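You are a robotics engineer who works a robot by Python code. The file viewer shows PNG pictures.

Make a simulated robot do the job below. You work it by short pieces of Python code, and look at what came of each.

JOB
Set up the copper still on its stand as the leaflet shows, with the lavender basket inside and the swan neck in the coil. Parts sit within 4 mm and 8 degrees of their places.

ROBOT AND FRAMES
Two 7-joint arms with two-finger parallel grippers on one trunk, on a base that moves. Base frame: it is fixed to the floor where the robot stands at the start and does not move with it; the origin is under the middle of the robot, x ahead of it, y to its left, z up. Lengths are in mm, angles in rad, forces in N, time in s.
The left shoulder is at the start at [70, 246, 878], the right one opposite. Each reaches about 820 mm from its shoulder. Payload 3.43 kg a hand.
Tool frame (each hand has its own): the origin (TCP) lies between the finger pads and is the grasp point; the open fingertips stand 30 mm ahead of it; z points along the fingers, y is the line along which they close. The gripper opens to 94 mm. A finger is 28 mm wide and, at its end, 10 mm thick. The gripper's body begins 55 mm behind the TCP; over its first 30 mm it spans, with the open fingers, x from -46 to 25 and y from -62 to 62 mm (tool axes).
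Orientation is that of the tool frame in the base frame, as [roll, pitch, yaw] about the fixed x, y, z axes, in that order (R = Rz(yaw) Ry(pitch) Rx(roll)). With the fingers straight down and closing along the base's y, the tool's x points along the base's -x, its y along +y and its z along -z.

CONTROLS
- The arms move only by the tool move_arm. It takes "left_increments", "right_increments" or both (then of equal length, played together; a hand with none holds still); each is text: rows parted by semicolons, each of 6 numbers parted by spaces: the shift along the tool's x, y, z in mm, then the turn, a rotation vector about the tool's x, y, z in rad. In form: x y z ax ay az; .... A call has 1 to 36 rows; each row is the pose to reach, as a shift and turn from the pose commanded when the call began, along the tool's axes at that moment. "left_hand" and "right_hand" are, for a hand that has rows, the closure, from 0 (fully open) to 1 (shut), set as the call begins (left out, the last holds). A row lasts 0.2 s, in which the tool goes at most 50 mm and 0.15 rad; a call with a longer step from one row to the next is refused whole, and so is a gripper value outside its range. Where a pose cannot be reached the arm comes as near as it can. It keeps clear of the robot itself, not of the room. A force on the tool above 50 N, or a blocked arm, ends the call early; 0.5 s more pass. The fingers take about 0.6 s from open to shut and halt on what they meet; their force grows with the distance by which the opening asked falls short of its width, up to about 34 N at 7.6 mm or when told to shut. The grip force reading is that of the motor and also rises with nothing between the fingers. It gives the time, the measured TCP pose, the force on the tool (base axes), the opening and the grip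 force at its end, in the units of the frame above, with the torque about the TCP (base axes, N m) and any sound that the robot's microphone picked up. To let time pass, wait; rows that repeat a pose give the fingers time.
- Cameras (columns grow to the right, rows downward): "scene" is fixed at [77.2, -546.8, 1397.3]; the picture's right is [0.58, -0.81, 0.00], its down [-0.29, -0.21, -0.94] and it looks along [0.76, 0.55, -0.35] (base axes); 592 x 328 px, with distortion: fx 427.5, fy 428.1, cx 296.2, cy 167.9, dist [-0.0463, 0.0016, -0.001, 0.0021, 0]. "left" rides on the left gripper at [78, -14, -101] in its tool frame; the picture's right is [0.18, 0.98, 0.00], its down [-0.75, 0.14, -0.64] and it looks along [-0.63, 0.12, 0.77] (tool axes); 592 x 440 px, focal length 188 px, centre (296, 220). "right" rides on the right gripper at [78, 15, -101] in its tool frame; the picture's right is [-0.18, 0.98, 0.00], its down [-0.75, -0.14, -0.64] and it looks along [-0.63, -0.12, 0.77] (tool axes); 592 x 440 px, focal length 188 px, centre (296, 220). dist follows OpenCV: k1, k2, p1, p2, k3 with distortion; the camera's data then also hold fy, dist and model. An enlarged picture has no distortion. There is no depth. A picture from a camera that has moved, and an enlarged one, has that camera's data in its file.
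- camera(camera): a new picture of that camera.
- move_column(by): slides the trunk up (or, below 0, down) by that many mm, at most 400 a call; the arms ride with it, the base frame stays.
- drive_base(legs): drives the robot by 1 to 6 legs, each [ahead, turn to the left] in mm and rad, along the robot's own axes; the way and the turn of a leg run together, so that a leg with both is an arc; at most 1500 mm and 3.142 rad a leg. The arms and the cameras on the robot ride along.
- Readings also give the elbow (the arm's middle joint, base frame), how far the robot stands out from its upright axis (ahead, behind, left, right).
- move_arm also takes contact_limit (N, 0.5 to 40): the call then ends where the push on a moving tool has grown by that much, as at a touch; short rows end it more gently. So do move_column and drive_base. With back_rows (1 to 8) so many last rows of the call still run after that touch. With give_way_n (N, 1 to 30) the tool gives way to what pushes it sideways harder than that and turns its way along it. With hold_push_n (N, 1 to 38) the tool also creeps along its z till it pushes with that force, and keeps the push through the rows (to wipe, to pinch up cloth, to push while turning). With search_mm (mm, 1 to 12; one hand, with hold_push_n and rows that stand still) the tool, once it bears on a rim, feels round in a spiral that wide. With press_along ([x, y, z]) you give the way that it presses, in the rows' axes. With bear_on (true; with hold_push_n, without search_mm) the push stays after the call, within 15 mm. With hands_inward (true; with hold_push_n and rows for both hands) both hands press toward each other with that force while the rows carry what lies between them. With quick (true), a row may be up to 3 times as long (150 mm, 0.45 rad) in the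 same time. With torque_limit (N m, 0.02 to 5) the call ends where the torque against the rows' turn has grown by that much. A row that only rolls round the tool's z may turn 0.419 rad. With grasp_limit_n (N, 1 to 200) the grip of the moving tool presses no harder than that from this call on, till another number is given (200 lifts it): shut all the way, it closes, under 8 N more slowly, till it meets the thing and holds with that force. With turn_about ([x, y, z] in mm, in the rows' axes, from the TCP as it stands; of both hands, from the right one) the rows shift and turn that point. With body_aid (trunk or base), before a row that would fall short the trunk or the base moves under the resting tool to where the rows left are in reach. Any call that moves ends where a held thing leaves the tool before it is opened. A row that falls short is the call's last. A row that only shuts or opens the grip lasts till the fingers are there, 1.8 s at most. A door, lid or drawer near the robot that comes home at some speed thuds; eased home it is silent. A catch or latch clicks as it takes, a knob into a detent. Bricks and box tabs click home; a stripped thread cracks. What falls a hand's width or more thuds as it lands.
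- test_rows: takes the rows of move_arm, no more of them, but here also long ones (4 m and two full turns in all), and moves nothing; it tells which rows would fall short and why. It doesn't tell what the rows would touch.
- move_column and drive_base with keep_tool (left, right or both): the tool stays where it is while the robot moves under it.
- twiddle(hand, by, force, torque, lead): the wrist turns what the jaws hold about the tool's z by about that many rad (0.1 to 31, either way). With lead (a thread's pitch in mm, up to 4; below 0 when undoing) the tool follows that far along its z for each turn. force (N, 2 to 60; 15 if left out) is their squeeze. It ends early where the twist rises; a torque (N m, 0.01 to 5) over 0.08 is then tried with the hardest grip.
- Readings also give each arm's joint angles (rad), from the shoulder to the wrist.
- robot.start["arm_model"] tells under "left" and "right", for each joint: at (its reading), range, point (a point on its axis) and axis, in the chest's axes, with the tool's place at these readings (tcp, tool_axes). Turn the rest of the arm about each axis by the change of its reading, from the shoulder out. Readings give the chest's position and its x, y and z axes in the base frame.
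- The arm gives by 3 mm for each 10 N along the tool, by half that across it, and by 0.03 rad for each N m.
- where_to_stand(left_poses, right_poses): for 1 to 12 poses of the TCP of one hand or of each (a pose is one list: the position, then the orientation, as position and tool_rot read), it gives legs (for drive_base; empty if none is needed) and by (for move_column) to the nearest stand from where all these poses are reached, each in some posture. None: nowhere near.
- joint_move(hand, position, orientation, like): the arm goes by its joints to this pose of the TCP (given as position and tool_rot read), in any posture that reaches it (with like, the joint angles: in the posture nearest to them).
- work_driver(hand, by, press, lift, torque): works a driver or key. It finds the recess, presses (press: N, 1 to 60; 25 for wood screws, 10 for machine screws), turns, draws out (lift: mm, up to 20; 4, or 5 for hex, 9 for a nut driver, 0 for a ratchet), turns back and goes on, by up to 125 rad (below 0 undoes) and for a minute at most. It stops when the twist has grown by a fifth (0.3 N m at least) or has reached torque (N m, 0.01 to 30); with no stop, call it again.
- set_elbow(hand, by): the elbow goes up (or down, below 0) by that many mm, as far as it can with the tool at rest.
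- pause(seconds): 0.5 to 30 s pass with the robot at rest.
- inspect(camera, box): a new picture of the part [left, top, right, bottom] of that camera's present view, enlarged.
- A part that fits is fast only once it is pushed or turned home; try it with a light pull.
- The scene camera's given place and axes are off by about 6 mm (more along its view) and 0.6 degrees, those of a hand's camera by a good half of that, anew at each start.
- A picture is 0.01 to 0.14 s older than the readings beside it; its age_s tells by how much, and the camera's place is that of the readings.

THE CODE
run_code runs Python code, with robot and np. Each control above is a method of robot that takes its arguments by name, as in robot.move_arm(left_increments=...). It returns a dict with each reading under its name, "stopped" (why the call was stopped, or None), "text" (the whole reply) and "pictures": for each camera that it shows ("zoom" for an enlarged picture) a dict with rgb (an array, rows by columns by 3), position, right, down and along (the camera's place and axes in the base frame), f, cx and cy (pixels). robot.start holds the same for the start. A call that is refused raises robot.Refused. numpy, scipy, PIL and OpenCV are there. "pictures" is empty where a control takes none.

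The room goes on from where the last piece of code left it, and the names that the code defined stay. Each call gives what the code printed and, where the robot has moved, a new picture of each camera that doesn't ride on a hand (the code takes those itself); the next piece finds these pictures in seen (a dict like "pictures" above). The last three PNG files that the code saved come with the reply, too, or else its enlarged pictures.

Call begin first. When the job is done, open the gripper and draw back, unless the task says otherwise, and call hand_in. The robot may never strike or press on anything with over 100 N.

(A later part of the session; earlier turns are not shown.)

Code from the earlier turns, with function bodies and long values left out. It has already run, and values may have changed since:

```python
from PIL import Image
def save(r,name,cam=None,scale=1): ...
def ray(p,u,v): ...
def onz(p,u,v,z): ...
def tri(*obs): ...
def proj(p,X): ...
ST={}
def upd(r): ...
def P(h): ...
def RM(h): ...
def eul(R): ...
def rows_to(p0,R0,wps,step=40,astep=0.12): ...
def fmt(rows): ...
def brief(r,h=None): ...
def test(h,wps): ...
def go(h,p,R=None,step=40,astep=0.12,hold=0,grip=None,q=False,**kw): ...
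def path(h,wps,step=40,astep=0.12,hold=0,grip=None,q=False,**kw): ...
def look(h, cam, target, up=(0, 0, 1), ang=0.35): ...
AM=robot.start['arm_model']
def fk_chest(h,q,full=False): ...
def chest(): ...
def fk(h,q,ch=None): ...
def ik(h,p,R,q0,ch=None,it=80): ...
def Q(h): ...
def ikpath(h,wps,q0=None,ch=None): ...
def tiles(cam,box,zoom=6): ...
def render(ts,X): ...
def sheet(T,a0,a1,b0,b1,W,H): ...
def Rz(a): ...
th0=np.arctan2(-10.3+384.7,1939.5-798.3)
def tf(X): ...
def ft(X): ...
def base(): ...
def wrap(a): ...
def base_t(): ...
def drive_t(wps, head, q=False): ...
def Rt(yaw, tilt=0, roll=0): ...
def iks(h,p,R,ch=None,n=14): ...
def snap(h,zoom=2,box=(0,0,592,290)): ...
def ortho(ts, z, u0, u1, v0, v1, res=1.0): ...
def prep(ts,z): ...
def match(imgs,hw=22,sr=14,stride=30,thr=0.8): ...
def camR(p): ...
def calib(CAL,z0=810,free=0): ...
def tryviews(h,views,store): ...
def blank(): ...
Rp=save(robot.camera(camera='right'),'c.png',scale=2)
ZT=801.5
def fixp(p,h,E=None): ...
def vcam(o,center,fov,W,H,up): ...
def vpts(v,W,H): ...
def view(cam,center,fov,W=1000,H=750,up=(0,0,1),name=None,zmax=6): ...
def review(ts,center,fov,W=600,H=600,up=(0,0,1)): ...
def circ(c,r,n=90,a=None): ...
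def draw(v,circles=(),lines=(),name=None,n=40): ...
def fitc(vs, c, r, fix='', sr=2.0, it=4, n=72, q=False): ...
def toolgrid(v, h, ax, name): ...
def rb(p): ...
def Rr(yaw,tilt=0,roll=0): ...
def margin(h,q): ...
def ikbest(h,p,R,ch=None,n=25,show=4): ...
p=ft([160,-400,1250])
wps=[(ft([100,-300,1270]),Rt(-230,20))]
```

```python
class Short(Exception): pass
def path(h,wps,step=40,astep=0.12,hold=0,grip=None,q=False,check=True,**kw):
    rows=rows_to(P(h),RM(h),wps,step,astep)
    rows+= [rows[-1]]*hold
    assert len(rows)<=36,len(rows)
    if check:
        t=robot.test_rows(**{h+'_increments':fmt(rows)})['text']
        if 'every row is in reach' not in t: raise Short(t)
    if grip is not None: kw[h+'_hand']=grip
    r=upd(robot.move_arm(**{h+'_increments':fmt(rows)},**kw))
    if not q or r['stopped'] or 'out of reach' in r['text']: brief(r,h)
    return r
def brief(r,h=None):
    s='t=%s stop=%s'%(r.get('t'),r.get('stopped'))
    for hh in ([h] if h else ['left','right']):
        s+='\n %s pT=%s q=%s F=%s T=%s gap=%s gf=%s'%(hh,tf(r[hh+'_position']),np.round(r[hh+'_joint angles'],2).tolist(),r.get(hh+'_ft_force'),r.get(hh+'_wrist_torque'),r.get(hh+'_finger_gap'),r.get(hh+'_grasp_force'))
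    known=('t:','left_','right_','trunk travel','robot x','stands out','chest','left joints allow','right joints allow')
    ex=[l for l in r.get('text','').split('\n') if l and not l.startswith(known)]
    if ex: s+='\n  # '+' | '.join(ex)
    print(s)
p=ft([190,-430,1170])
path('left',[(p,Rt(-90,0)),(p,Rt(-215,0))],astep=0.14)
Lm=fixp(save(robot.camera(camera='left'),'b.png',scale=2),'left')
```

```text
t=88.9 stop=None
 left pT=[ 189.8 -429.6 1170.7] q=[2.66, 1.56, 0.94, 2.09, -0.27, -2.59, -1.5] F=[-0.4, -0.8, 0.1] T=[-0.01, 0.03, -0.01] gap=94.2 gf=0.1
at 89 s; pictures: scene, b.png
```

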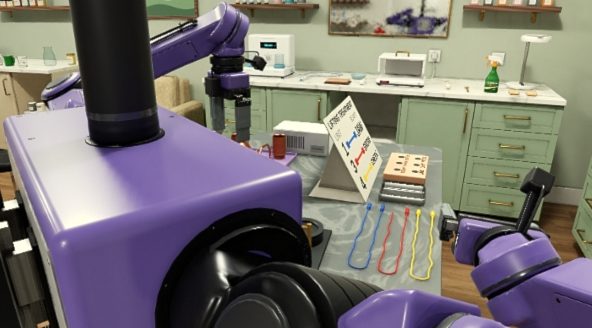

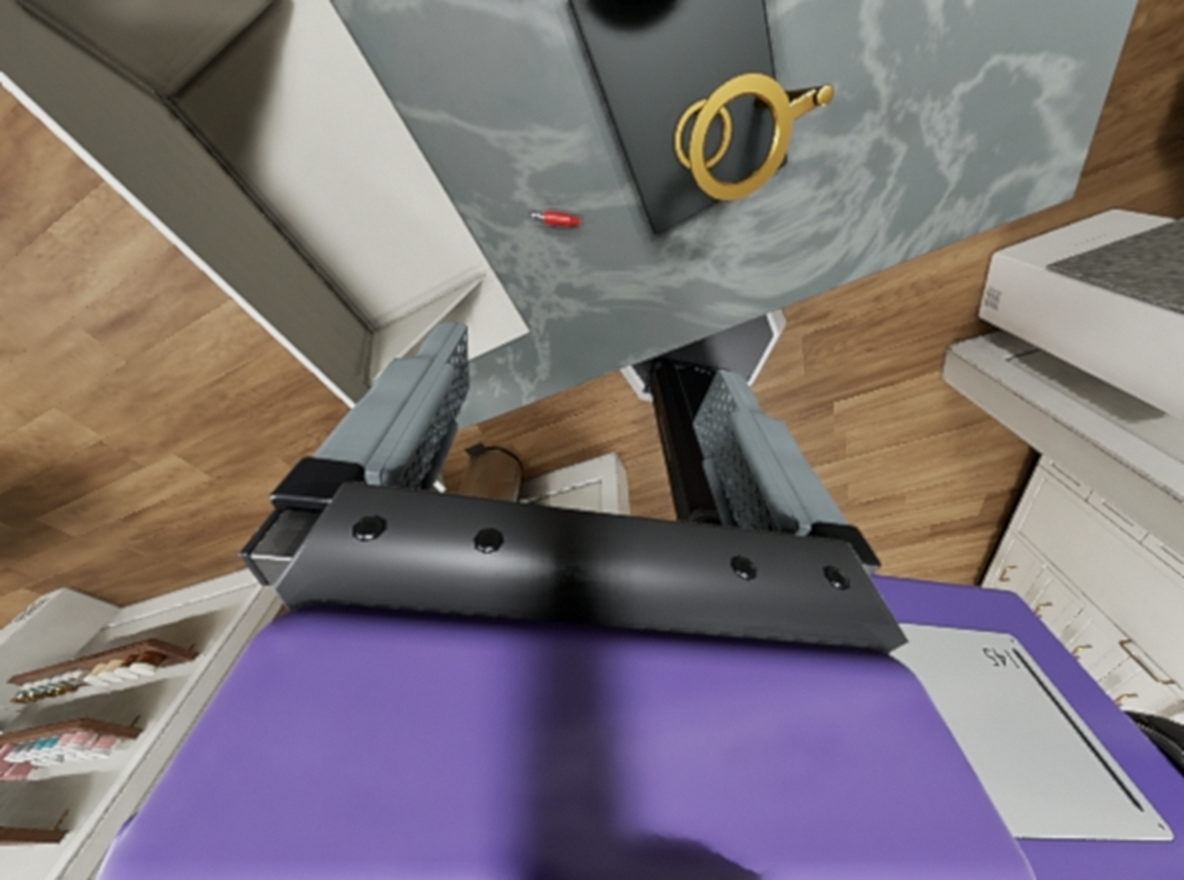

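```python
def jm(h,p,R,like=None):
    kw={} if like is None else dict(like=[float(x) for x in like])
    r=upd(robot.joint_move(hand=h,position=[float(x) for x in p],orientation=eul(R),**kw));brief(r,h);return r
for n,(u,v) in dict(bin=(478,445),bin2=(523,465),wall=(614,453),wall2=(525,480),door=(945,380),door2=(948,347),pur=(980,315),pur2=(993,255),w3=(245,570),w4=(120,606),w5=(62,588),cab=(1040,455),cab2=(980,585)).items(): print(n,tf(onz(Lm,u/2,v/2,0)))
p,R=ft([40,-740,1120]),Rt(85,85,180)
s=ikbest('right',p,R)
```

```text
bin [-548.6  462.1    0. ]
bin2 [-739.4  341.     0. ]
wall [-841.5  -80.7    0. ]
wall2 [-832.1  384.8    0. ]
door [-1004.4 -1408.5     0. ]
door2 [ -846.2 -1397.1     0. ]
pur [ -751.1 -1479.4     0. ]
pur2 [ -539.7 -1476.6     0. ]
w3 [-831.6 2432.     0. ]
w4 [-793.6 3718.5    0. ]
w5 [-485.8 3781.8    0. ]
cab [-1643.7 -1868.3     0. ]
cab2 [-2921. -1860.     0.]
   right [1.73, 0.54, 1.16, 1.62, 0.56, -1.25, 1.59] m 0.89 elbow_t [ -278.8 -1031.9  1240.2] chest [ 331.2 -370.8   31.4]
   right [0.99, 0.49, 2.1, 1.62, -0.29, -1.42, 2.26] m 0.46 elbow_t [ -297.3 -1007.1  1075.6] chest [ 301.8 -361.1 -133.3]
   right [1.25, 0.58, 1.78, 1.62, 2.4, 1.29, -1.84] m 0.46 elbow_t [ -296.1 -1031.4  1132.5] chest [ 316.7 -380.4  -76.3]
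   right [1.25, 0.58, 1.77, 1.62, 2.4, 1.29, -1.84] m 0.46 elbow_t [ -296.1 -1031.5  1132.8] chest [ 316.8 -380.5  -76. ]
at 89 s; pictures: none, as the robot has not moved
```

```python
p,R=ft([-10,-720,1120]),Rt(95,85,180)
s=ikbest('right',p,R,show=1)
jm('right',p,R,s[0])
Rm=fixp(save(robot.camera(camera='right'),'c.png',scale=2),'right')
```

```text
right [1.71, 0.57, 1.2, 1.72, 0.5, -1.35, 1.66] m 0.79 elbow_t [ -287.6 -1037.3  1235. ] chest [ 327.  -380.3   26.1]
t=92.2 stop=None
 right pT=[ -11.  -720.  1119.9] q=[1.74, 0.56, 1.17, 1.73, 0.54, -1.36, 1.64] F=[0.6, 0.0, 0.7] T=[-0.02, -0.02, 0.0] gap=94.0 gf=0.1
at 92 s; pictures: scene, c.png
```

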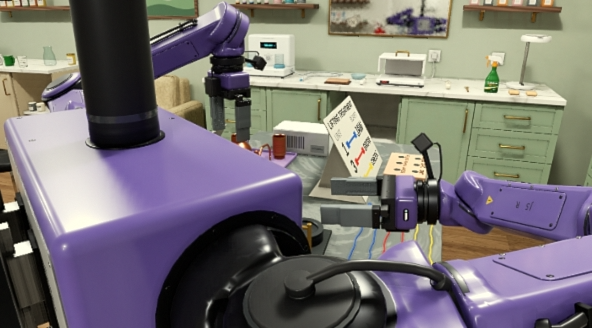

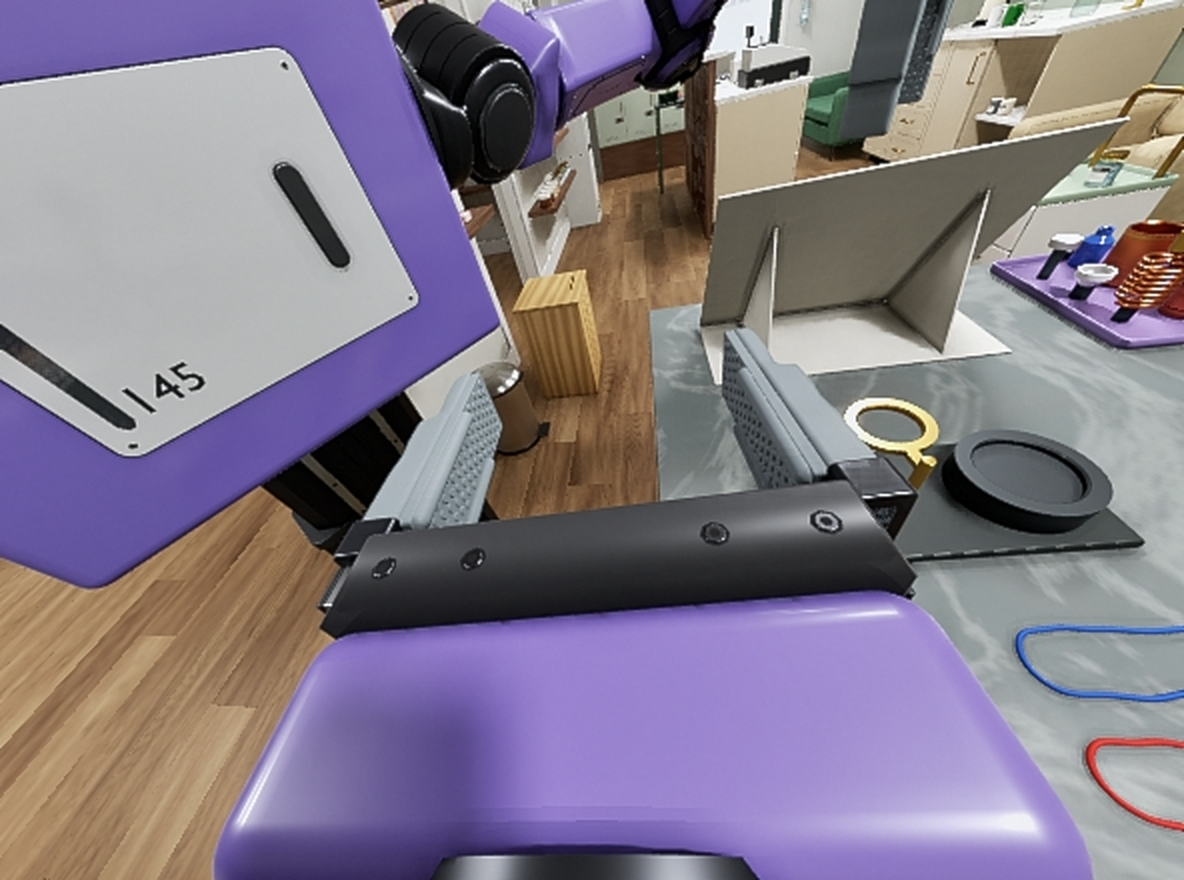

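```python
for n,(u,v) in dict(h1=(599,393),h2=(547,398),h3=(603,355),ped=(549,423),ped2=(547,436),bin=(510,455),bin3=(535,443)).items(): print(n,tf(onz(Rm,u/2,v/2,0)))
print('hamper top',tf(tri((Rm,573/2,304/2),(Rp,26/2,335/2))[0]),tri((Rm,573/2,304/2),(Rp,26/2,335/2))[1])
print('corner',tf(onz(Rm,651/2,310/2,ZT)),tf(onz(Rm,659/2,500/2,ZT)))
print(tf(onz(Lm,1075/2,197/2,ZT)),tf(onz(Lm,1135/2,5/2,ZT)),tf(onz(Lm,470/2,425/2,ZT)))
Rp=fixp(Rp,'right');Rm['rgb']=np.asarray(Rm['rgb'])
ims=[ortho([p],0,-1000,600,-600,1400,3.) for p in (Rp,Rm,Lm)]
for im in ims:
    for u in range(-1000,600,200): im[:,int((u+1000)/3)]=(0,255,0) if u else (255,0,0)
    for v in range(-400,1400,200): im[int((1400-v)/3)]=(0,255,0) if v else (255,0,0)
Image.fromarray(np.hstack(ims)).save('a.png')
```

```text
h1 [-300.6  757.1    0. ]
h2 [-588.9  759.     0. ]
h3 [-299.6 1121.3    0. ]
ped [-544.  553.    0.]
ped2 [-538.8  459.3    0. ]
bin [-703.7  349.5    0. ]
bin3 [-592.2  417.3    0. ]
hamper top [ -50.5 -493.1 1059.7] [9.8, 9.8]
corner [  7.4   1.6 801.5] [   0.2 -522.1  801.5]
[  -1.5 -902.6  801.5] [ 146.5 -899.8  801.5] [   2.9 -133.3  801.5]
at 92 s; pictures: a.png
```

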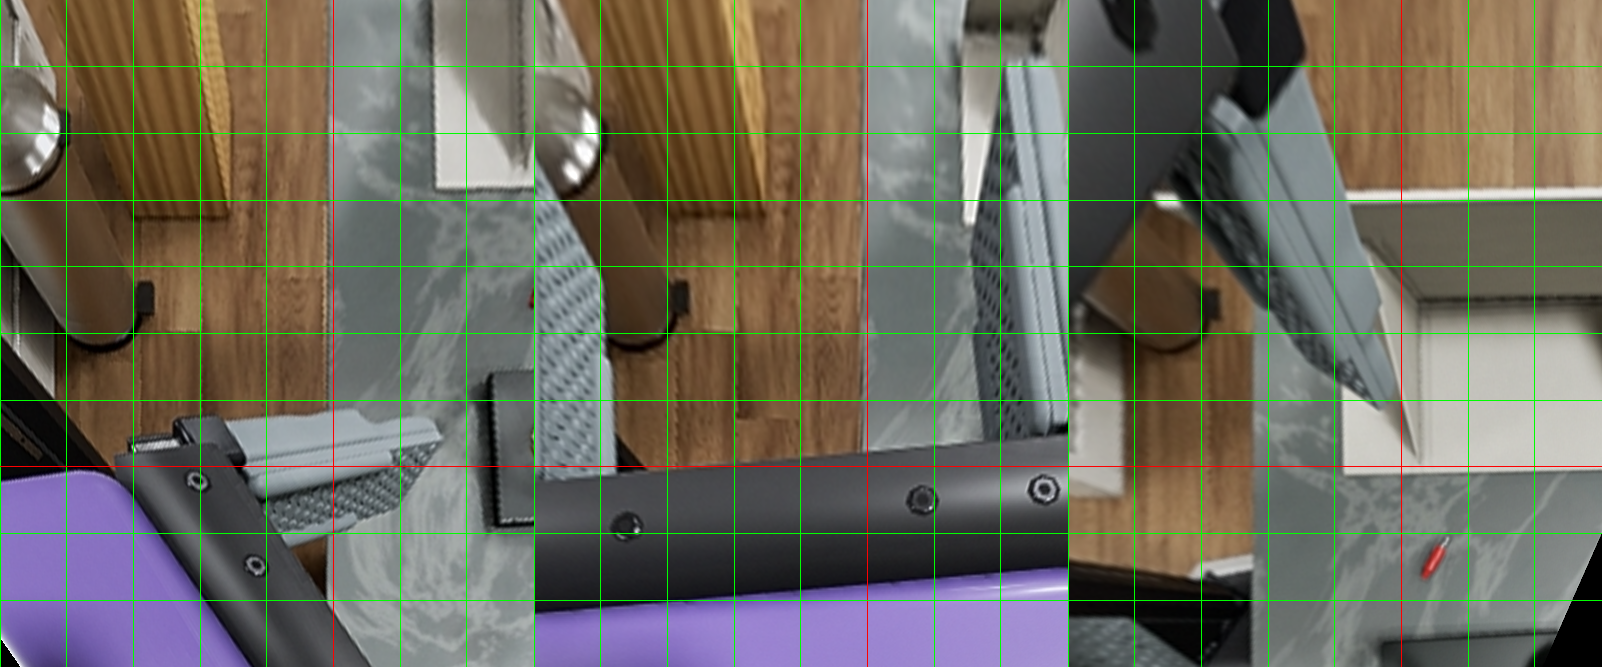

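```python
cz=chest()[0][2]
for p,R in (([600,200,cz-160],Rr(0,65,180)),([600,150,cz-300],Rr(-10,65,180)),([560,100,cz-100],Rr(-30,65,180))):
    print(p);s=ikbest('left',rb(p),R,n=40,show=7)
print('top');s=ikbest('left',rb([430,130,cz-60]),Rr(0,0,0),n=40,show=7)
print('right');s=ikbest('right',rb([450,-60,cz-40]),Rr(70,85,180),n=20,show=5)
```

```text
[600, 200, np.float64(1047.9)]
   left [2.1, 0.82, 0.74, 2.09, 0.0, 1.12, 1.63] m 0.42 elbow_t [ 134.9 -326.6 1295.1] chest [263.9 444.9  87.2]
   left [2.26, 0.66, 0.54, 2.09, 0.02, 1.06, 1.87] m 0.42 elbow_t [ 120.4 -357.7 1340.3] chest [270.  411.1 132.4]
   left [1.8, 0.97, 1.08, 2.09, -2.53, -1.2, -1.12] m 0.33 elbow_t [ 141.  -300.  1235.8] chest [253.7 470.1  27.9]
   left [1.97, 0.9, 0.89, 2.09, -2.53, -1.16, -1.01] m 0.33 elbow_t [ 139.3 -312.4 1267.3] chest [259.4 459.   59.4]
   left [2.21, 0.72, 0.6, 2.09, -2.54, -1.08, -0.78] m 0.32 elbow_t [ 126.6 -345.6 1324.8] chest [268.1 424.5 116.9]
   left [1.02, 1.0, 1.93, 2.09, -2.57, -1.31, -1.49] m 0.3 elbow_t [ 123.4 -282.  1123.4] chest [229.  474.8 -84.5]
   left [2.49, 0.07, 0.17, 2.09, -0.01, 0.88, 2.64] m 0.36 elbow_t [  34.4 -479.  1419.5] chest [269.1 262.3 211.7]
[600, 150, np.float64(907.9000000000001)]
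   left [1.19, 0.85, 1.38, 1.85, -0.41, 1.0, 1.44] m 0.66 elbow_t [ 135.8 -328.7 1122.5] chest [265.9 443.7 -85.4]
   left [1.17, 0.85, 1.39, 1.85, -0.41, 1.0, 1.43] m 0.66 elbow_t [ 134.8 -327.6 1120. ] chest [264.4 444.  -87.9]
   left [2.05, -0.26, 0.02, 1.85, -0.28, 1.11, 2.95] m 0.06 elbow_t [  34.1 -589.3 1309.9] chest [332.2 171.9 102.1]
   left [2.05, -0.21, 0.05, 1.85, -2.82, -1.11, 0.35] m 0.04 elbow_t [  43.3 -581.  1310.9] chest [334.9 183.9 103.1]
   left [2.05, -0.21, 0.05, 1.85, -2.82, -1.11, 0.35] m 0.04 elbow_t [  43.2 -581.  1310.9] chest [334.9 183.9 103.1]
   left [2.05, -0.21, 0.05, 1.85, -2.82, -1.11, 0.35] m 0.04 elbow_t [  43.2 -581.1 1310.9] chest [334.9 183.8 103.1]
   left [2.05, -0.21, 0.05, 1.85, -2.82, -1.11, 0.36] m 0.04 elbow_t [  43.1 -581.1 1310.9] chest [334.9 183.7 103. ]
[560, 100, np.float64(1107.9)]
   left [1.54, 1.04, 1.54, 2.18, 0.37, 0.84, 0.87] m 0.33 elbow_t [ 138.  -285.7 1201.8] chest [243.  480.1  -6. ]
   left [2.11, 0.92, 0.94, 2.18, 0.29, 0.67, 1.33] m 0.33 elbow_t [ 129.9 -300.9 1291.5] chest [245.2 463.   83.7]
   left [0.86, 0.89, 2.27, 2.18, 0.33, 1.09, 0.39] m 0.3 elbow_t [ 116.8 -298.  1092.4] chest [ 232.8  457.9 -115.4]
   left [2.0, 0.97, 1.06, 2.18, -2.46, -0.7, -1.56] m 0.33 elbow_t [ 133.7 -295.6 1271.8] chest [245.3 469.6  63.9]
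   left [1.1, 0.99, 2.01, 2.18, -2.25, -0.99, -2.04] m 0.33 elbow_t [ 129.5 -288.7 1136.2] chest [237.9 472.8 -71.6]
   left [2.22, 0.87, 0.82, 2.18, -2.58, -0.63, -1.34] m 0.28 elbow_t [ 123.9 -309.1 1314.5] chest [244.9 452.9 106.7]
   left [0.74, 0.82, 2.4, 2.18, 0.3, 1.16, 0.28] m 0.17 elbow_t [ 106.3 -306.6 1066.8] chest [ 229.1  444.8 -141. ]
top
   left [2.43, 0.67, 1.01, 1.97, -0.45, -1.67, 1.56] m 0.54 elbow_t [  93.9 -343.6 1380.4] chest [240.1 407.5 172.5]
   left [1.52, 0.72, 2.01, 1.97, -0.41, -2.56, 2.3] m 0.3 elbow_t [ 153.  -373.3 1209. ] chest [305.6 417.    1.1]
   left [1.52, 0.72, 2.01, 1.97, -0.41, -2.57, 2.3] m 0.3 elbow_t [ 153.  -373.9 1207.8] chest [305.9 416.5  -0.1]
   left [2.72, 0.45, 0.67, 1.97, 2.09, 1.4, -2.7] m 0.25 elbow_t [  31.8 -363.3 1443.9] chest [200.6 355.7 236. ]
   left [1.56, 0.73, 1.96, 1.97, 0.74, 2.5, -2.86] m 0.14 elbow_t [ 152.8 -370.1 1217. ] chest [303.6 419.5   9.1]
   left [2.78, 0.38, 0.6, 1.97, 2.2, 1.34, -2.75] m 0.18 elbow_t [  12.  -372.4 1457.3] chest [189.6 336.8 249.4]
   left [1.4, 0.67, 2.14, 1.97, -0.26, -2.82, 2.53] m 0.04 elbow_t [ 151.7 -385.9 1182.2] chest [311.8 405.9 -25.6]
right
   right [1.89, 1.21, 1.16, 2.29, 0.42, -0.22, 1.24] m 0.23 elbow_t [ -469.3 -1066.9  1236.1] chest [ 193.9 -508.2   28.2]
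   right [1.57, 1.24, 1.49, 2.29, -0.16, -0.21, 1.77] m 0.23 elbow_t [ -472.6 -1067.7  1205.7] chest [ 191.7 -510.7   -2.2]
   right [0.82, 1.14, 2.29, 2.29, 1.91, 0.41, -0.75] m 0.23 elbow_t [ -472.  -1055.9  1126.3] chest [ 185.4 -500.7  -81.6]
   right [1.38, 1.24, 1.7, 2.29, 2.56, 0.23, -1.2] m 0.23 elbow_t [ -473.6 -1066.8  1188. ] chest [ 190.4 -510.6  -19.9]
   right [0.76, 1.12, 2.35, 2.29, 1.85, 0.44, -0.72] m 0.21 elbow_t [ -470.9 -1053.1  1116.7] chest [ 184.7 -497.8  -91.2]
at 92 s; pictures: none, as the robot has not moved
```

```python
def swivel(h,q,ch=None,ds=0.12):
    p,R,_=fk(h,q,ch);out=[q]
    for sg in (1,-1):
        qq=q.copy();n0=None;l=[]
        for k in range(45):
            t,Rr_,pts,axs=fk_chest(h,qq,True);J=np.r_[np.cross(axs,t-pts).T/300,axs.T];n=np.linalg.svd(J)[2][-1]
            n=n*np.sign(n@n0) if n0 is not None else n*sg*np.sign(n[0]+1e-9)
            n0=n;q2=qq+ds*n
            if margin(h,q2).min()<0.06: break
            qq,e=ik(h,p,R,q2,ch)
            if e>0: break
            l.append(qq)
        out=l[::-1]+out if sg==1 else out+l
    return out
def showsw(h,q,ch=None,ev=3):
    c,C=ch or chest();s=swivel(h,q,ch)
    for i,qq in list(enumerate(s))[::ev]: print('  ',i,qq.round(2).tolist(),margin(h,qq).min().round(2),C.T@(fk(h,qq,ch)[2][3]-c))
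    return s
pR,RR_=rb([480,-80,cz-60]),Rr(55,80,180)
q,e=ik('right',pR,RR_,Q('right'));print(e);sR=showsw('right',q)
pL,RL=rb([600,200,cz-60]),Rr(0,65,180)
q,e=ik('left',pL,RL,[2.26,0.66,0.54,2.09,0.02,1.06,1.87]);print(e);sL=showsw('left',q)
```

```text
0.0
   0 [2.6, 0.82, 0.37, 2.33, -1.3, 0.53, 2.93] 0.07 [ 200.1 -450.   162.3]
   3 [2.47, 0.98, 0.52, 2.33, -1.18, 0.36, 2.79] 0.18 [ 197.7 -478.5  120.5]
   6 [2.34, 1.08, 0.67, 2.33, -1.0, 0.25, 2.6] 0.18 [ 195.4 -493.4   89.2]
   9 [2.23, 1.14, 0.79, 2.33, -0.79, 0.19, 2.37] 0.18 [ 194.2 -500.3   69.4]
   12 [2.13, 1.17, 0.9, 2.33, -0.57, 0.16, 2.13] 0.18 [ 193.2 -504.2   55.2]
   15 [2.04, 1.2, 0.99, 2.33, -0.34, 0.14, 1.89] 0.18 [ 192.3 -506.7   44.3]
   18 [1.96, 1.21, 1.07, 2.33, -0.11, 0.14, 1.64] 0.18 [ 191.5 -508.5   34.8]
   21 [1.88, 1.23, 1.16, 2.33, 0.12, 0.14, 1.39] 0.18 [ 190.7 -509.9   25.8]
   24 [1.78, 1.24, 1.27, 2.33, 0.34, 0.15, 1.15] 0.18 [ 189.9 -511.1   16. ]
   27 [1.66, 1.25, 1.39, 2.33, 0.55, 0.17, 0.91] 0.18 [ 189.  -511.9    5. ]
   30 [1.5, 1.25, 1.55, 2.33, 0.72, 0.2, 0.69] 0.18 [ 187.8 -512.3   -8.6]
   33 [1.32, 1.25, 1.74, 2.33, 0.86, 0.24, 0.49] 0.18 [ 186.2 -512.   -24.7]
   36 [1.11, 1.23, 1.96, 2.33, 0.95, 0.3, 0.33] 0.18 [ 184.6 -510.2  -44.3]
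   39 [0.9, 1.19, 2.18, 2.33, 1.01, 0.38, 0.18] 0.18 [ 182.2 -506.1  -68.1]
   42 [0.69, 1.12, 2.4, 2.33, 1.03, 0.48, 0.04] 0.17 [ 179.1 -497.6  -98.1]
0.0
   0 [2.81, -0.09, 0.1, 2.12, 0.07, 0.53, 2.92] 0.08 [192.8 217.9 262.4]
   3 [2.79, 0.06, 0.16, 2.12, 0.21, 0.58, 2.63] 0.18 [197.9 258.7 261.2]
   6 [2.75, 0.22, 0.23, 2.12, 0.32, 0.65, 2.35] 0.21 [204.  303.  252.1]
   9 [2.7, 0.4, 0.33, 2.12, 0.38, 0.74, 2.08] 0.27 [210.8 348.9 233.2]
   12 [2.62, 0.57, 0.45, 2.12, 0.4, 0.86, 1.82] 0.35 [217.9 392.3 203.8]
   15 [2.5, 0.74, 0.6, 2.12, 0.38, 0.97, 1.6] 0.39 [224.5 428.2 166.6]
   18 [2.34, 0.87, 0.79, 2.12, 0.34, 1.08, 1.41] 0.39 [230.  453.8 126.6]
   21 [2.15, 0.96, 1.0, 2.12, 0.29, 1.18, 1.25] 0.39 [234.1 469.6  88.7]
   24 [1.94, 1.02, 1.23, 2.12, 0.24, 1.25, 1.11] 0.39 [237.1 478.2  54.2]
   27 [1.72, 1.04, 1.47, 2.12, 0.19, 1.32, 0.99] 0.39 [239.4 481.8  22.2]
   30 [1.49, 1.04, 1.72, 2.12, 0.13, 1.39, 0.87] 0.39 [241.1 481.4  -8.9]
   33 [1.27, 1.01, 1.96, 2.12, 0.07, 1.45, 0.75] 0.39 [242.4 476.9 -41.3]
   36 [1.06, 0.95, 2.19, 2.12, -0.0, 1.52, 0.61] 0.38 [243.2 467.1 -76.7]
   39 [0.88, 0.84, 2.4, 2.12, -0.1, 1.59, 0.46] 0.17 [ 243.2  449.2 -115.9]
at 92 s; pictures: none, as the robot has not moved
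```

```python
for q in ([2.75,0.05,0.45,2.15,-0.4,-1.0,1.4],[2.75,0.1,0.5,2.2,0.0,-0.5,1.4],[2.8,0.1,0.45,2.3,0.0,-0.6,1.0]):
    t,R,pts,_=fk_chest('right',q,True)
    cam=t+R@np.array([95,15,-115])
    print(t,R[:,2].round(2).tolist(),R[:,0].round(2).tolist(),'elbow',pts[3],'wrist',pts[5],'cam',cam,[round(float(np.hypot(x[0],330-x[1]))) for x in (t,pts[3],pts[5],cam)])
print(Q('left').round(2).tolist())
```

```text
[ 401.7 -164.7 -166.3] [0.04, -0.28, -0.96] [-0.97, 0.21, -0.1] elbow [ 205.2 -248.   257.8] wrist [ 393.8 -111.5   15.9] cam [307.9 -98.6 -69.8] [637, 613, 592, 528]
[ 396.1  -54.5 -166.7] [0.1, 0.27, -0.96] [-0.74, 0.67, 0.12] elbow [ 204.4 -261.1  257.8] wrist [ 377.6 -106.6   15.1] cam [325.  -12.3 -41.6] [552, 625, 577, 472]
[ 355.9  -94.4 -181.9] [-0.01, 0.17, -0.99] [-0.95, 0.31, 0.06] elbow [ 192.  -262.4  263.9] wrist [ 357.4 -126.     5.4] cam [271.4 -70.  -60.5] [554, 623, 579, 483]
[2.66, 1.56, 0.94, 2.09, -0.26, -2.6, -1.5]
at 92 s; pictures: none, as the robot has not moved
```

```python
def jq(h,q):
    p,R,_=fk(h,np.array(q,float));return jm(h,p,R,q)
QRT=[2.8,0.1,0.45,2.12,0,-0.65,1.4]
QLS=[2.6,0.55,0.45,2.12,0.4,0.86,1.85]
jq('right',QRT)
jq('left',QLS)
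print(ST['stands out'],ST['chest position'],base_t())
def in_rb(p):
    b=base();return Rz(-b[2])@(np.array(p,float)-[b[0],b[1],0])
print(in_rb(P('left')),in_rb(P('right')),in_rb(ST['left_elbow']),in_rb(ST['right_elbow']))
r=drive_t([(-335,-200,1)],-np.pi/2)
```

```text
t=94.5 stop=None
 right pT=[ -32.4 -847.7 1069.2] q=[2.8, 0.1, 0.44, 2.12, 0.0, -0.64, 1.39] F=[-0.4, -0.5, -0.4] T=[-0.01, 0.0, -0.01] gap=94.0 gf=0.0
t=98.8 stop=None
 left pT=[ 266.7 -718.8 1139.8] q=[2.58, 0.58, 0.48, 2.12, 0.4, 0.87, 1.81] F=[-0.2, -0.1, 0.0] T=[0.0, 0.0, 0.01] gap=94.2 gf=0.0
[631.0, 272.0, 469.0, 328.0] [238.5, -199.2, 1208.2] [-338.3 -538.2   -0.6]
[ 600.   196.8 1139.8] [ 427.6  -79.6 1069. ] [ 229.3  393.6 1404.3] [ 189.3 -261.9 1473.1]
legs [[0.0, -0.97], [-338.17, 0.0], [0.0, 0.01]] -> base_t [-332.362, -199.536, -1.578] stop None
t=104.3 stop=None
 left pT=[-140. -799. 1138.] q=[2.58, 0.58, 0.48, 2.12, 0.4, 0.87, 1.8] F=[0.1, -0.2, 0.0] T=[0.01, -0.02, 0.03] gap=94.2 gf=0.1
 right pT=[-413.7 -623.8 1068. ] q=[2.8, 0.1, 0.44, 2.12, 0.01, -0.65, 1.39] F=[-0.2, 0.1, 0.2] T=[0.02, -0.03, 0.0] gap=94.0 gf=0.0
at 104 s; pictures: scene
```

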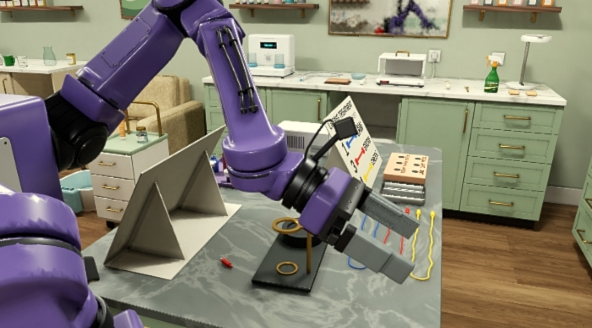

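```python
RA=332
def legs(l,**kw):
    r=upd(robot.drive_base(legs=[[float(a),float(b)] for a,b in l],**kw));b=base_t()
    ex=[x for x in r['text'].split('\n') if x and not x.startswith(('t:','left_','right_','trunk travel','robot x','stands out','chest','left joints allow','right joints allow'))]
    print('base_t',b[:2],np.degrees(b[2]).round(1),'rad',np.hypot(*b[:2]).round(),'stop',r['stopped'],ex)
    if r['stopped']: raise Short(r['stopped'])
    return r
b=base_t()
legs([[b[1],0],[-RA*np.pi/4,wrap(-3*np.pi/4-b[2])]])
Rm=save(robot.camera(camera='right'),'c.png',scale=2)
```

```text
base_t [-228.2  238.1] -135.2 rad 330.0 stop None []
at 108 s; pictures: scene, c.png
```

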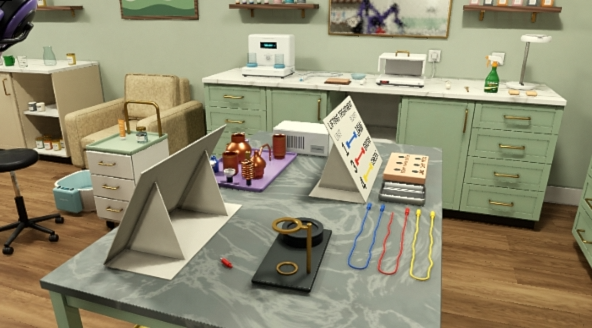

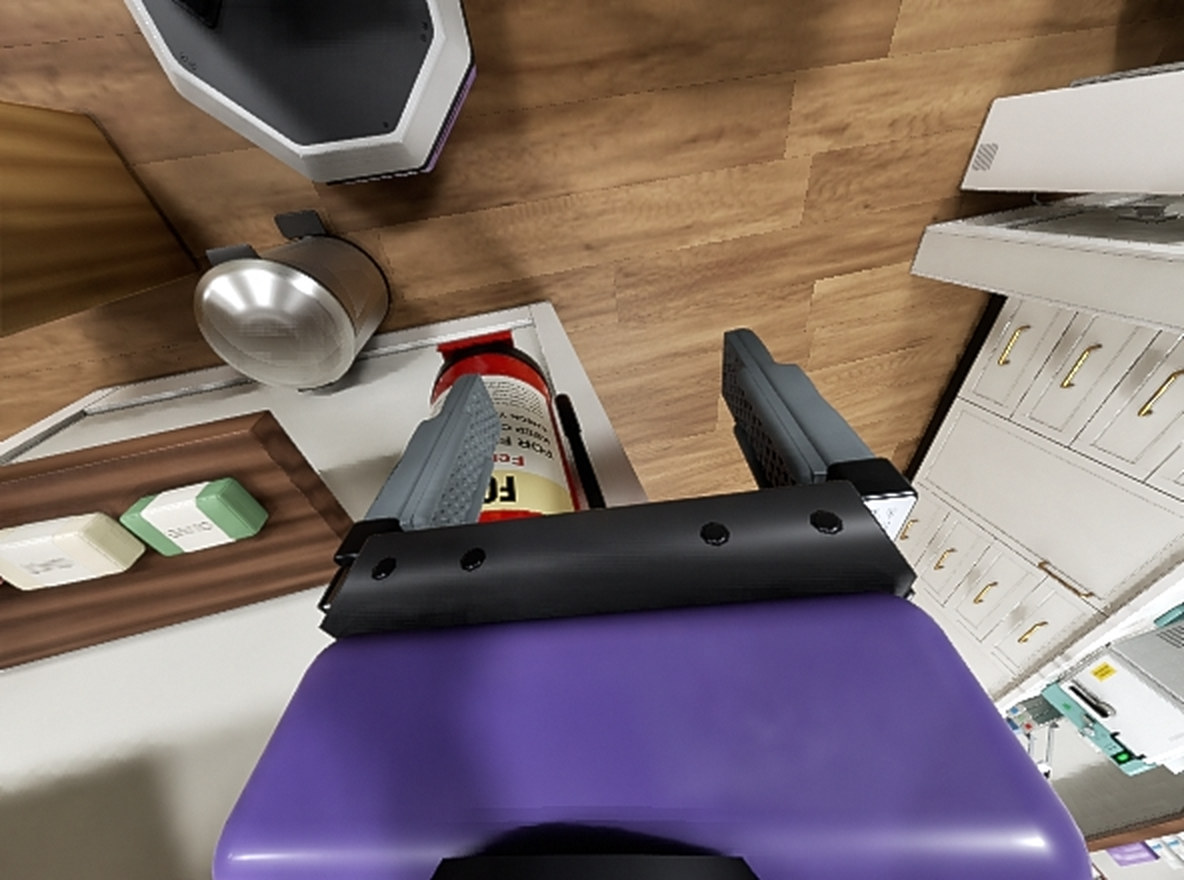

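```python
Rm=fixp(Rm,'right')
def onu(p,a,b,u):
    o,d=ray(p,a,b);ot=tf(o);dt=Rz(-th0)@d;return ot+dt*(u-ot[0])/dt[0]
print('cam',tf(Rm['position']),'R',tf(P('right')),'L',tf(P('left')))
for n,(a,b) in dict(s1=(0,665),s2=(320,592),br=(475,338),skirt=(548,302)).items(): print(n,onu(Rm,a/2,b/2,-840))
zs=onu(Rm,0,332,-840)[2]
for n,(a,b) in dict(f1=(268,411),f2=(0,465),soap=(235,480)).items(): print(n,tf(onz(Rm,a/2,b/2,zs)))
print('pedal',tf(onz(Rm,275/2,216/2,30)),tf(onz(Rm,317/2,211/2,30)),'base',tf(onz(Rm,325/2,184/2,20)),tf(onz(Rm,432/2,173/2,20)))
go('right',P('right')+[0,0,100],None)
Lm=fixp(save(robot.camera(camera='left'),'b.png',scale=2),'left')
Rm2=fixp(save(robot.camera(camera='right'),'c.png',scale=2),'right')
```

```text
cam [-512.8   10.1 1177. ] R [-588.4   -8.7 1068.7] L [-514.9 -325.9 1140. ]
s1 [-840.   603.3  869. ]
s2 [-840.   287.   884.7]
br [-840.   141.5  184.5]
skirt [-840.   -76.6   -4. ]
f1 [-638.1  223.9  867.7]
f2 [-635.2  410.7  867.7]
soap [-693.   284.5  867.7]
pedal [-519.8  508.5   30. ] [-523.5  417.1   30. ] base [-476.3  377.2   20. ] [-487.6  137.4   20. ]
t=109.5 stop=None
 right pT=[-589.3   -9.2 1170.5] q=[2.96, 0.2, 0.5, 2.01, 0.1, -1.01, 1.54] F=[0.5, -0.2, -0.6] T=[0.0, 0.0, 0.02] gap=94.0 gf=0.0
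at 110 s; pictures: scene, b.png, c.png
```

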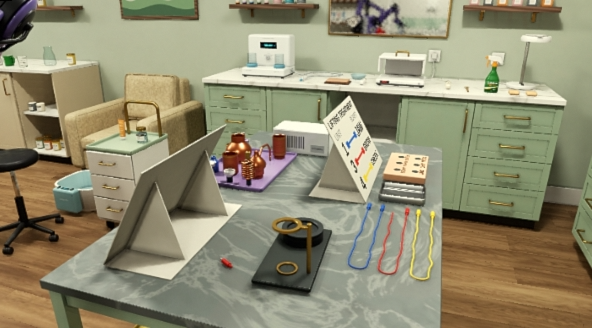

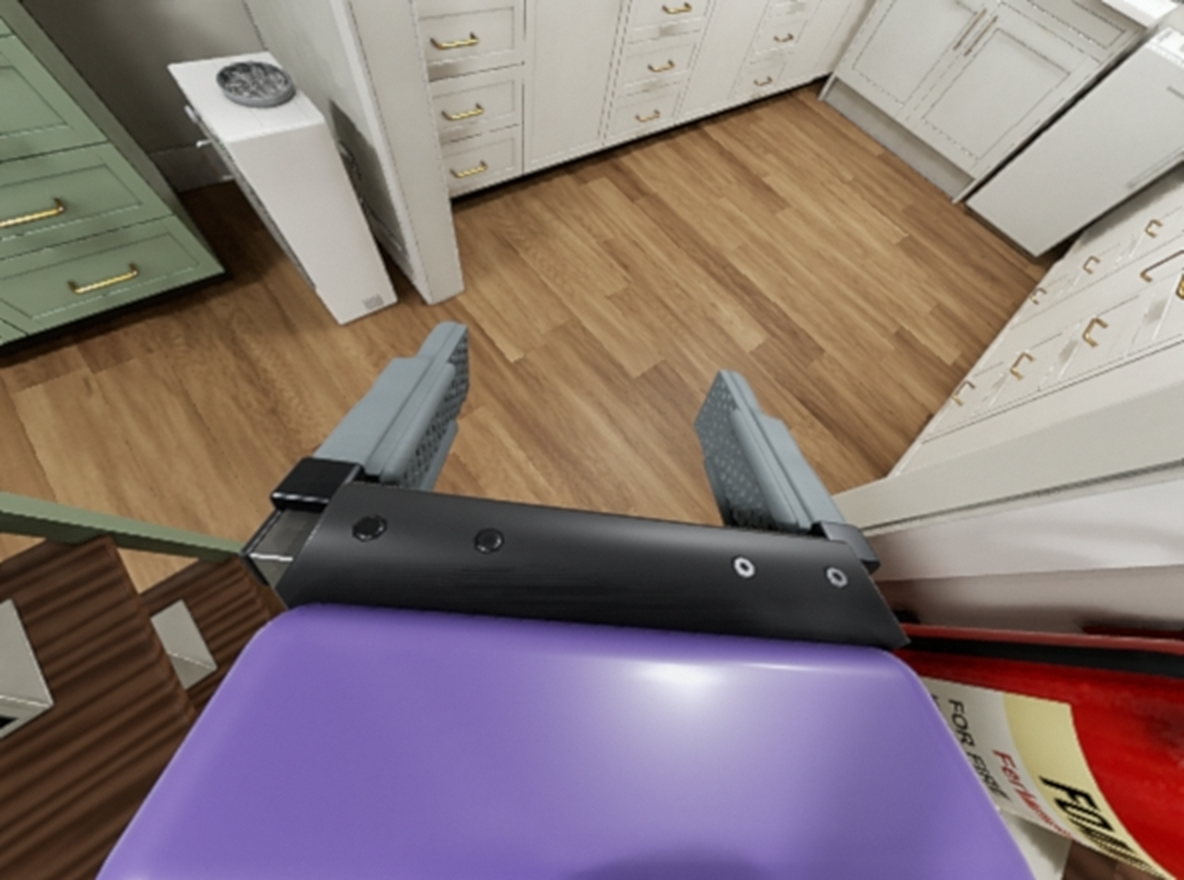

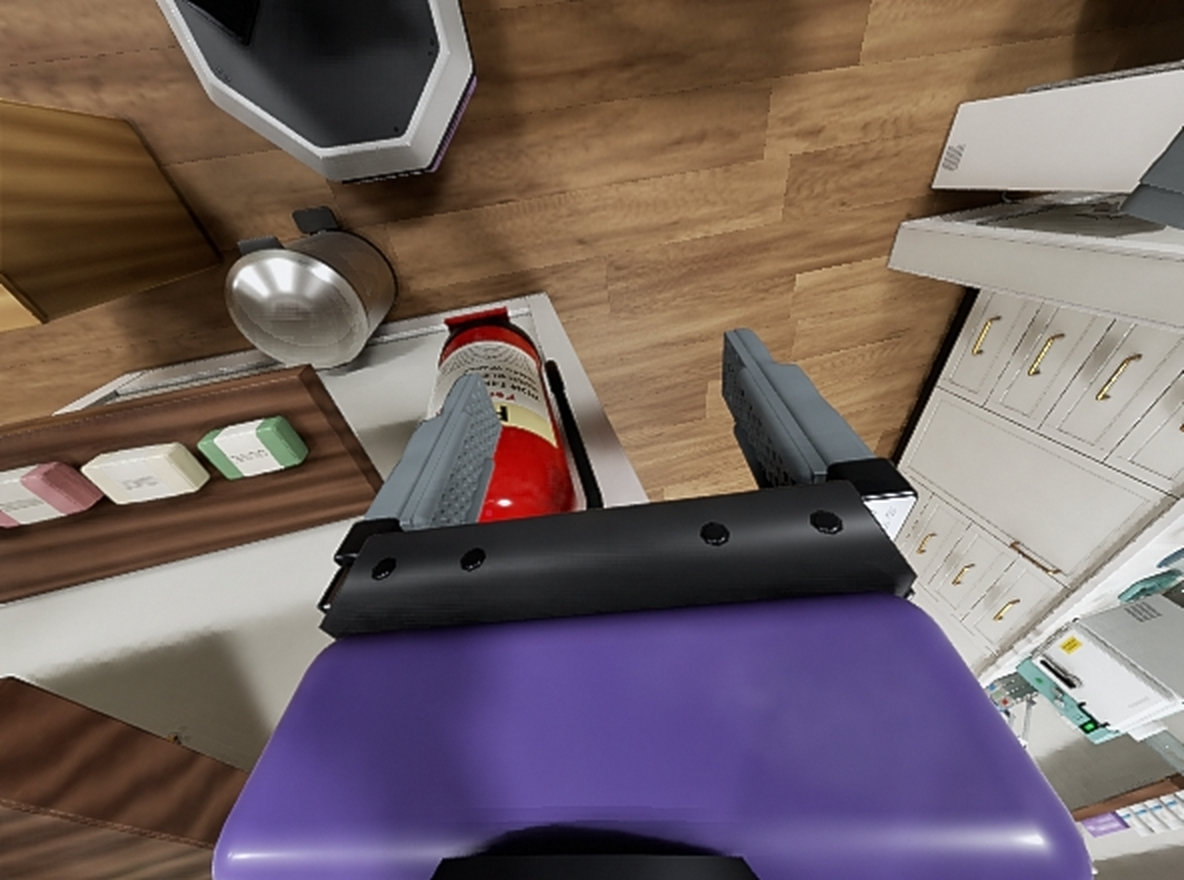

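```python
print(tri((Rm,268/2,411/2),(Rm2,307/2,365/2)),tf(tri((Rm,268/2,411/2),(Rm2,307/2,365/2))[0]))
print('upper shelf back corner',onu(Rm2,15/2,677/2,-840))
go('right',P('right')-[0,0,80],None)
go('left',rb([500,260,1140]),Rr(0,65,180))
print(ST['stands out'],in_rb(ST['left_elbow']),in_rb(ST['right_elbow']))
b=base_t()
legs([[-325*np.pi/4,wrap(-np.pi-b[2])]])
r=drive_t([(560,470,1)],-np.pi,q=True)
Lm=fixp(save(robot.camera(camera='left'),'b.png',scale=2),'left')
```

```text
(array([-304.8,  450. ,  834.3]), [0.6, 0.6]) [-651.1  247.3  834.3]
upper shelf back corner [-840.   567.   989.4]
t=110.5 stop=None
 right pT=[-588.2   -9.3 1090.1] q=[2.81, 0.18, 0.5, 2.1, -0.1, -0.74, 1.53] F=[-0.2, 0.4, 0.3] T=[-0.02, -0.02, -0.02] gap=94.0 gf=0.1
t=112.0 stop=None
 left pT=[-397.4 -299.6 1140.3] q=[2.96, 1.12, 0.18, 2.51, 0.26, 1.05, 1.42] F=[-0.6, -0.1, 0.0] T=[-0.02, -0.06, -0.02] gap=94.2 gf=0.0
[529.0, 272.0, 583.0, 350.0] [ 128.8  503.6 1332.2] [ 194.1 -283.9 1469.6]
base_t [ -0.6 326.3] 179.9 rad 326.0 stop None []
legs [[0.0, 0.25], [-578.76, 0.0], [0.0, -0.25]] -> base_t [559.062, 474.467, -3.136] stop None
at 121 s; pictures: scene, b.png
```

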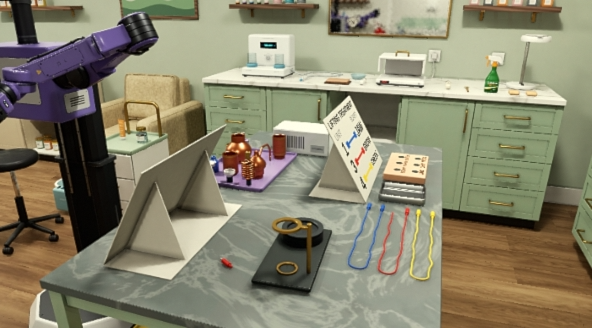

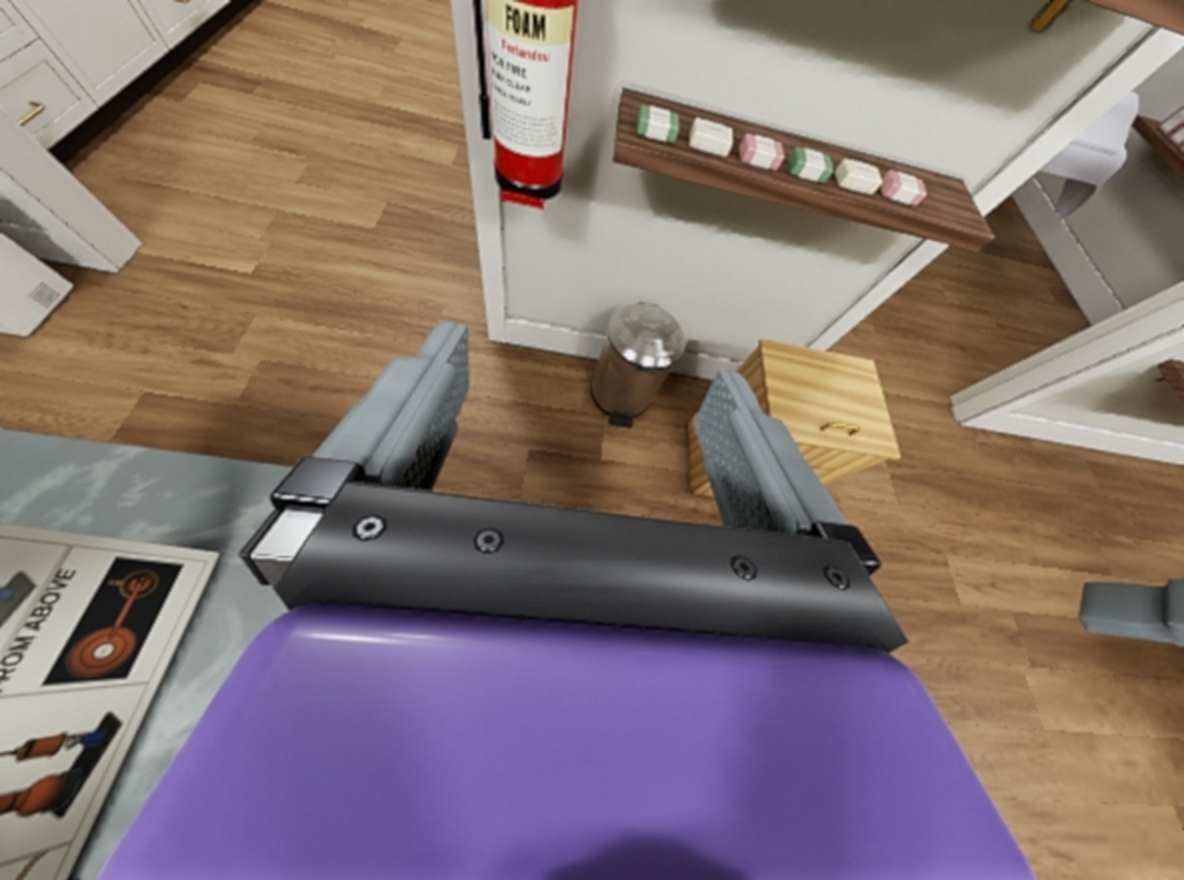

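```python
go('left',rb([620,200,1200]),Rr(0,100,180))
Lm2=fixp(save(robot.camera(camera='left'),'b.png',scale=2),'left')
```

```text
t=122.4 stop=None
 left pT=[ -58.9  271.1 1199.6] q=[2.29, 0.73, 0.63, 2.08, -0.58, 1.44, 1.87] F=[0.5, -0.5, 0.3] T=[-0.02, -0.01, 0.01] gap=94.2 gf=0.1
at 122 s; pictures: scene, b.png
```

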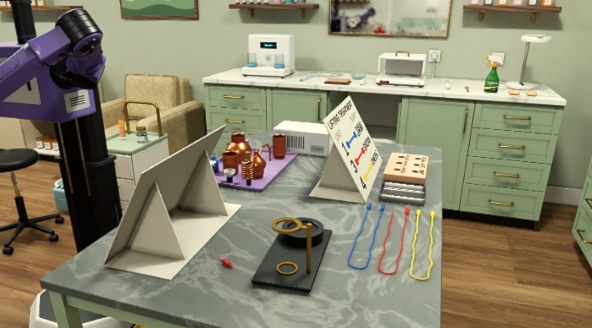

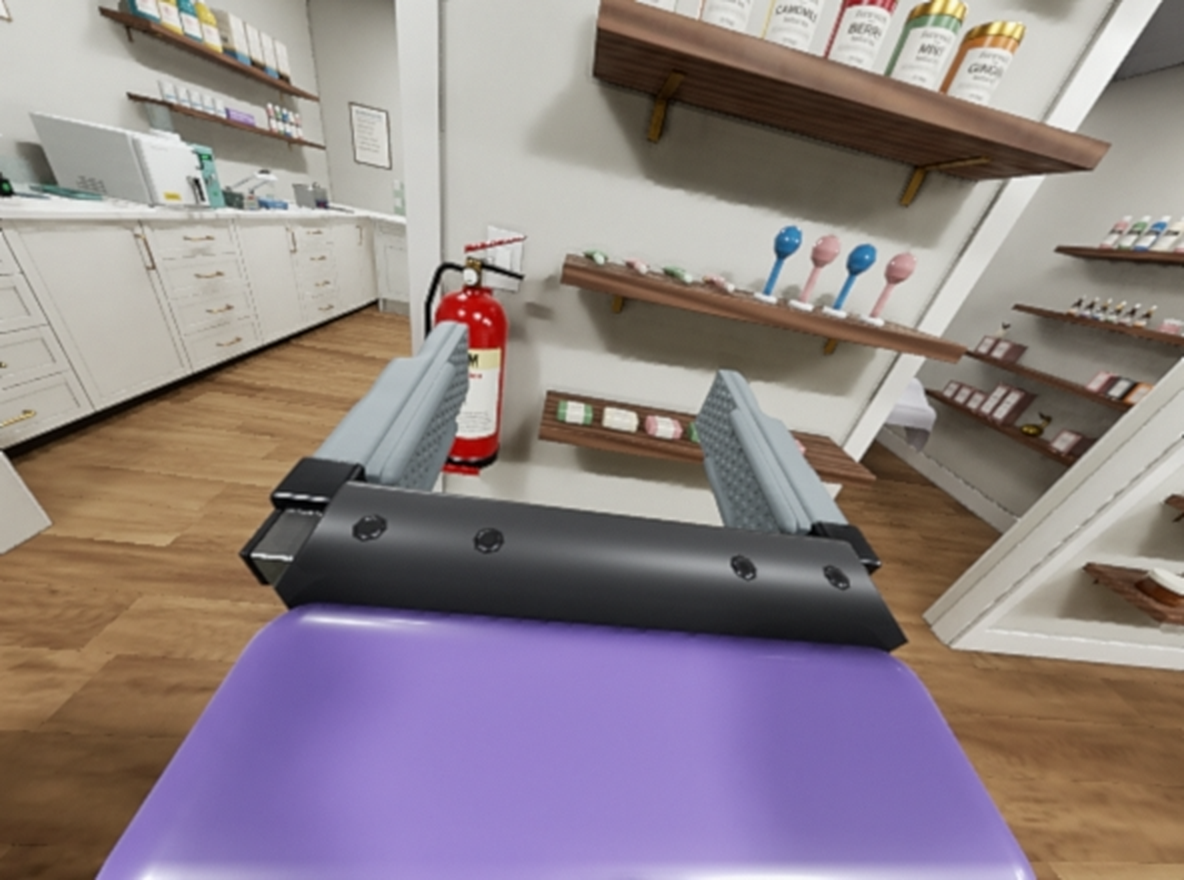

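```python
X,e=tri((Lm,614/2,152/2),(Lm2,540/2,432/2),(Rm2,307/2,365/2));print('low shelf corner',tf(X),e)
uf=tf(X)[0]
print('mid',onu(Lm2,563/2,264/2,uf),onu(Lm2,561/2,282/2,uf),'top',onu(Lm2,598/2,18/2,uf),onu(Lm2,965/2,349/2,uf))
print('ext',tf(tri((Lm,527/2,190/2),(Lm2,470/2,460/2))[0]),onu(Lm2,475/2,245/2,-770),onu(Lm2,440/2,315/2,-770),onu(Lm2,510/2,325/2,-770),onu(Lm2,790/2,226/2,-730))
```

```text
low shelf corner [-646.5  241.8  853.9] [1.8, 3.6, 4.4]
mid [-646.5  243.5 1185.8] [-646.5  244.5 1157.1] top [-646.5  243.6 1482.5] [-646.5 1039.1 1184.4]
ext [-849.8   56.2  615.6] [-770.    69.3 1174.4] [-770.     2.5 1028.2] [-770.   148.  1034.4] [-730.   642.1 1319.1]
at 122 s; pictures: none, as the robot has not moved
```

```python
go('left',rb([600,200,1170]),Rr(0,65,180),q=True)
QRT=[2.75,-0.15,0.35,2.15,-0.2,-0.7,1.9]
t,R,pts,_=fk_chest('right',QRT,True);cam=t+R@np.array([95,15,-115])
print(t,R[:,2].round(2).tolist(),'elbow',pts[3],'wrist',pts[5],'cam',cam,[round(float(np.hypot(x[0],310-x[1]))) for x in (t,pts[3],pts[5],cam)])
r=drive_t([(580,480,1)],-np.pi/2,q=True)
go('left',ft([800,-60,1060]),Rt(-90,40,180))
TV=[view('left',ft([830,-165,850]),520,W=1400,H=900,name='a.png')]
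```

```text
[ 411.6 -153.  -197.9] [0.08, -0.19, -0.98] elbow [ 204.3 -193.   252.7] wrist [ 395.9 -116.3  -12.1] cam [ 366.2  -43.9 -105.6] [619, 543, 582, 509]
legs [[0.0, 0.25], [-21.66, 0.0], [0.0, 1.31]] -> base_t [587.513, 476.499, -1.573] stop None
t=130.7 stop=None
 left pT=[ 799.   -60.9 1060. ] q=[2.47, 0.81, 0.57, 2.17, 0.87, 0.93, 1.23] F=[0.2, 0.5, -0.3] T=[0.0, 0.0, -0.01] gap=94.2 gf=0.1
at 131 s; pictures: scene, a.png
```

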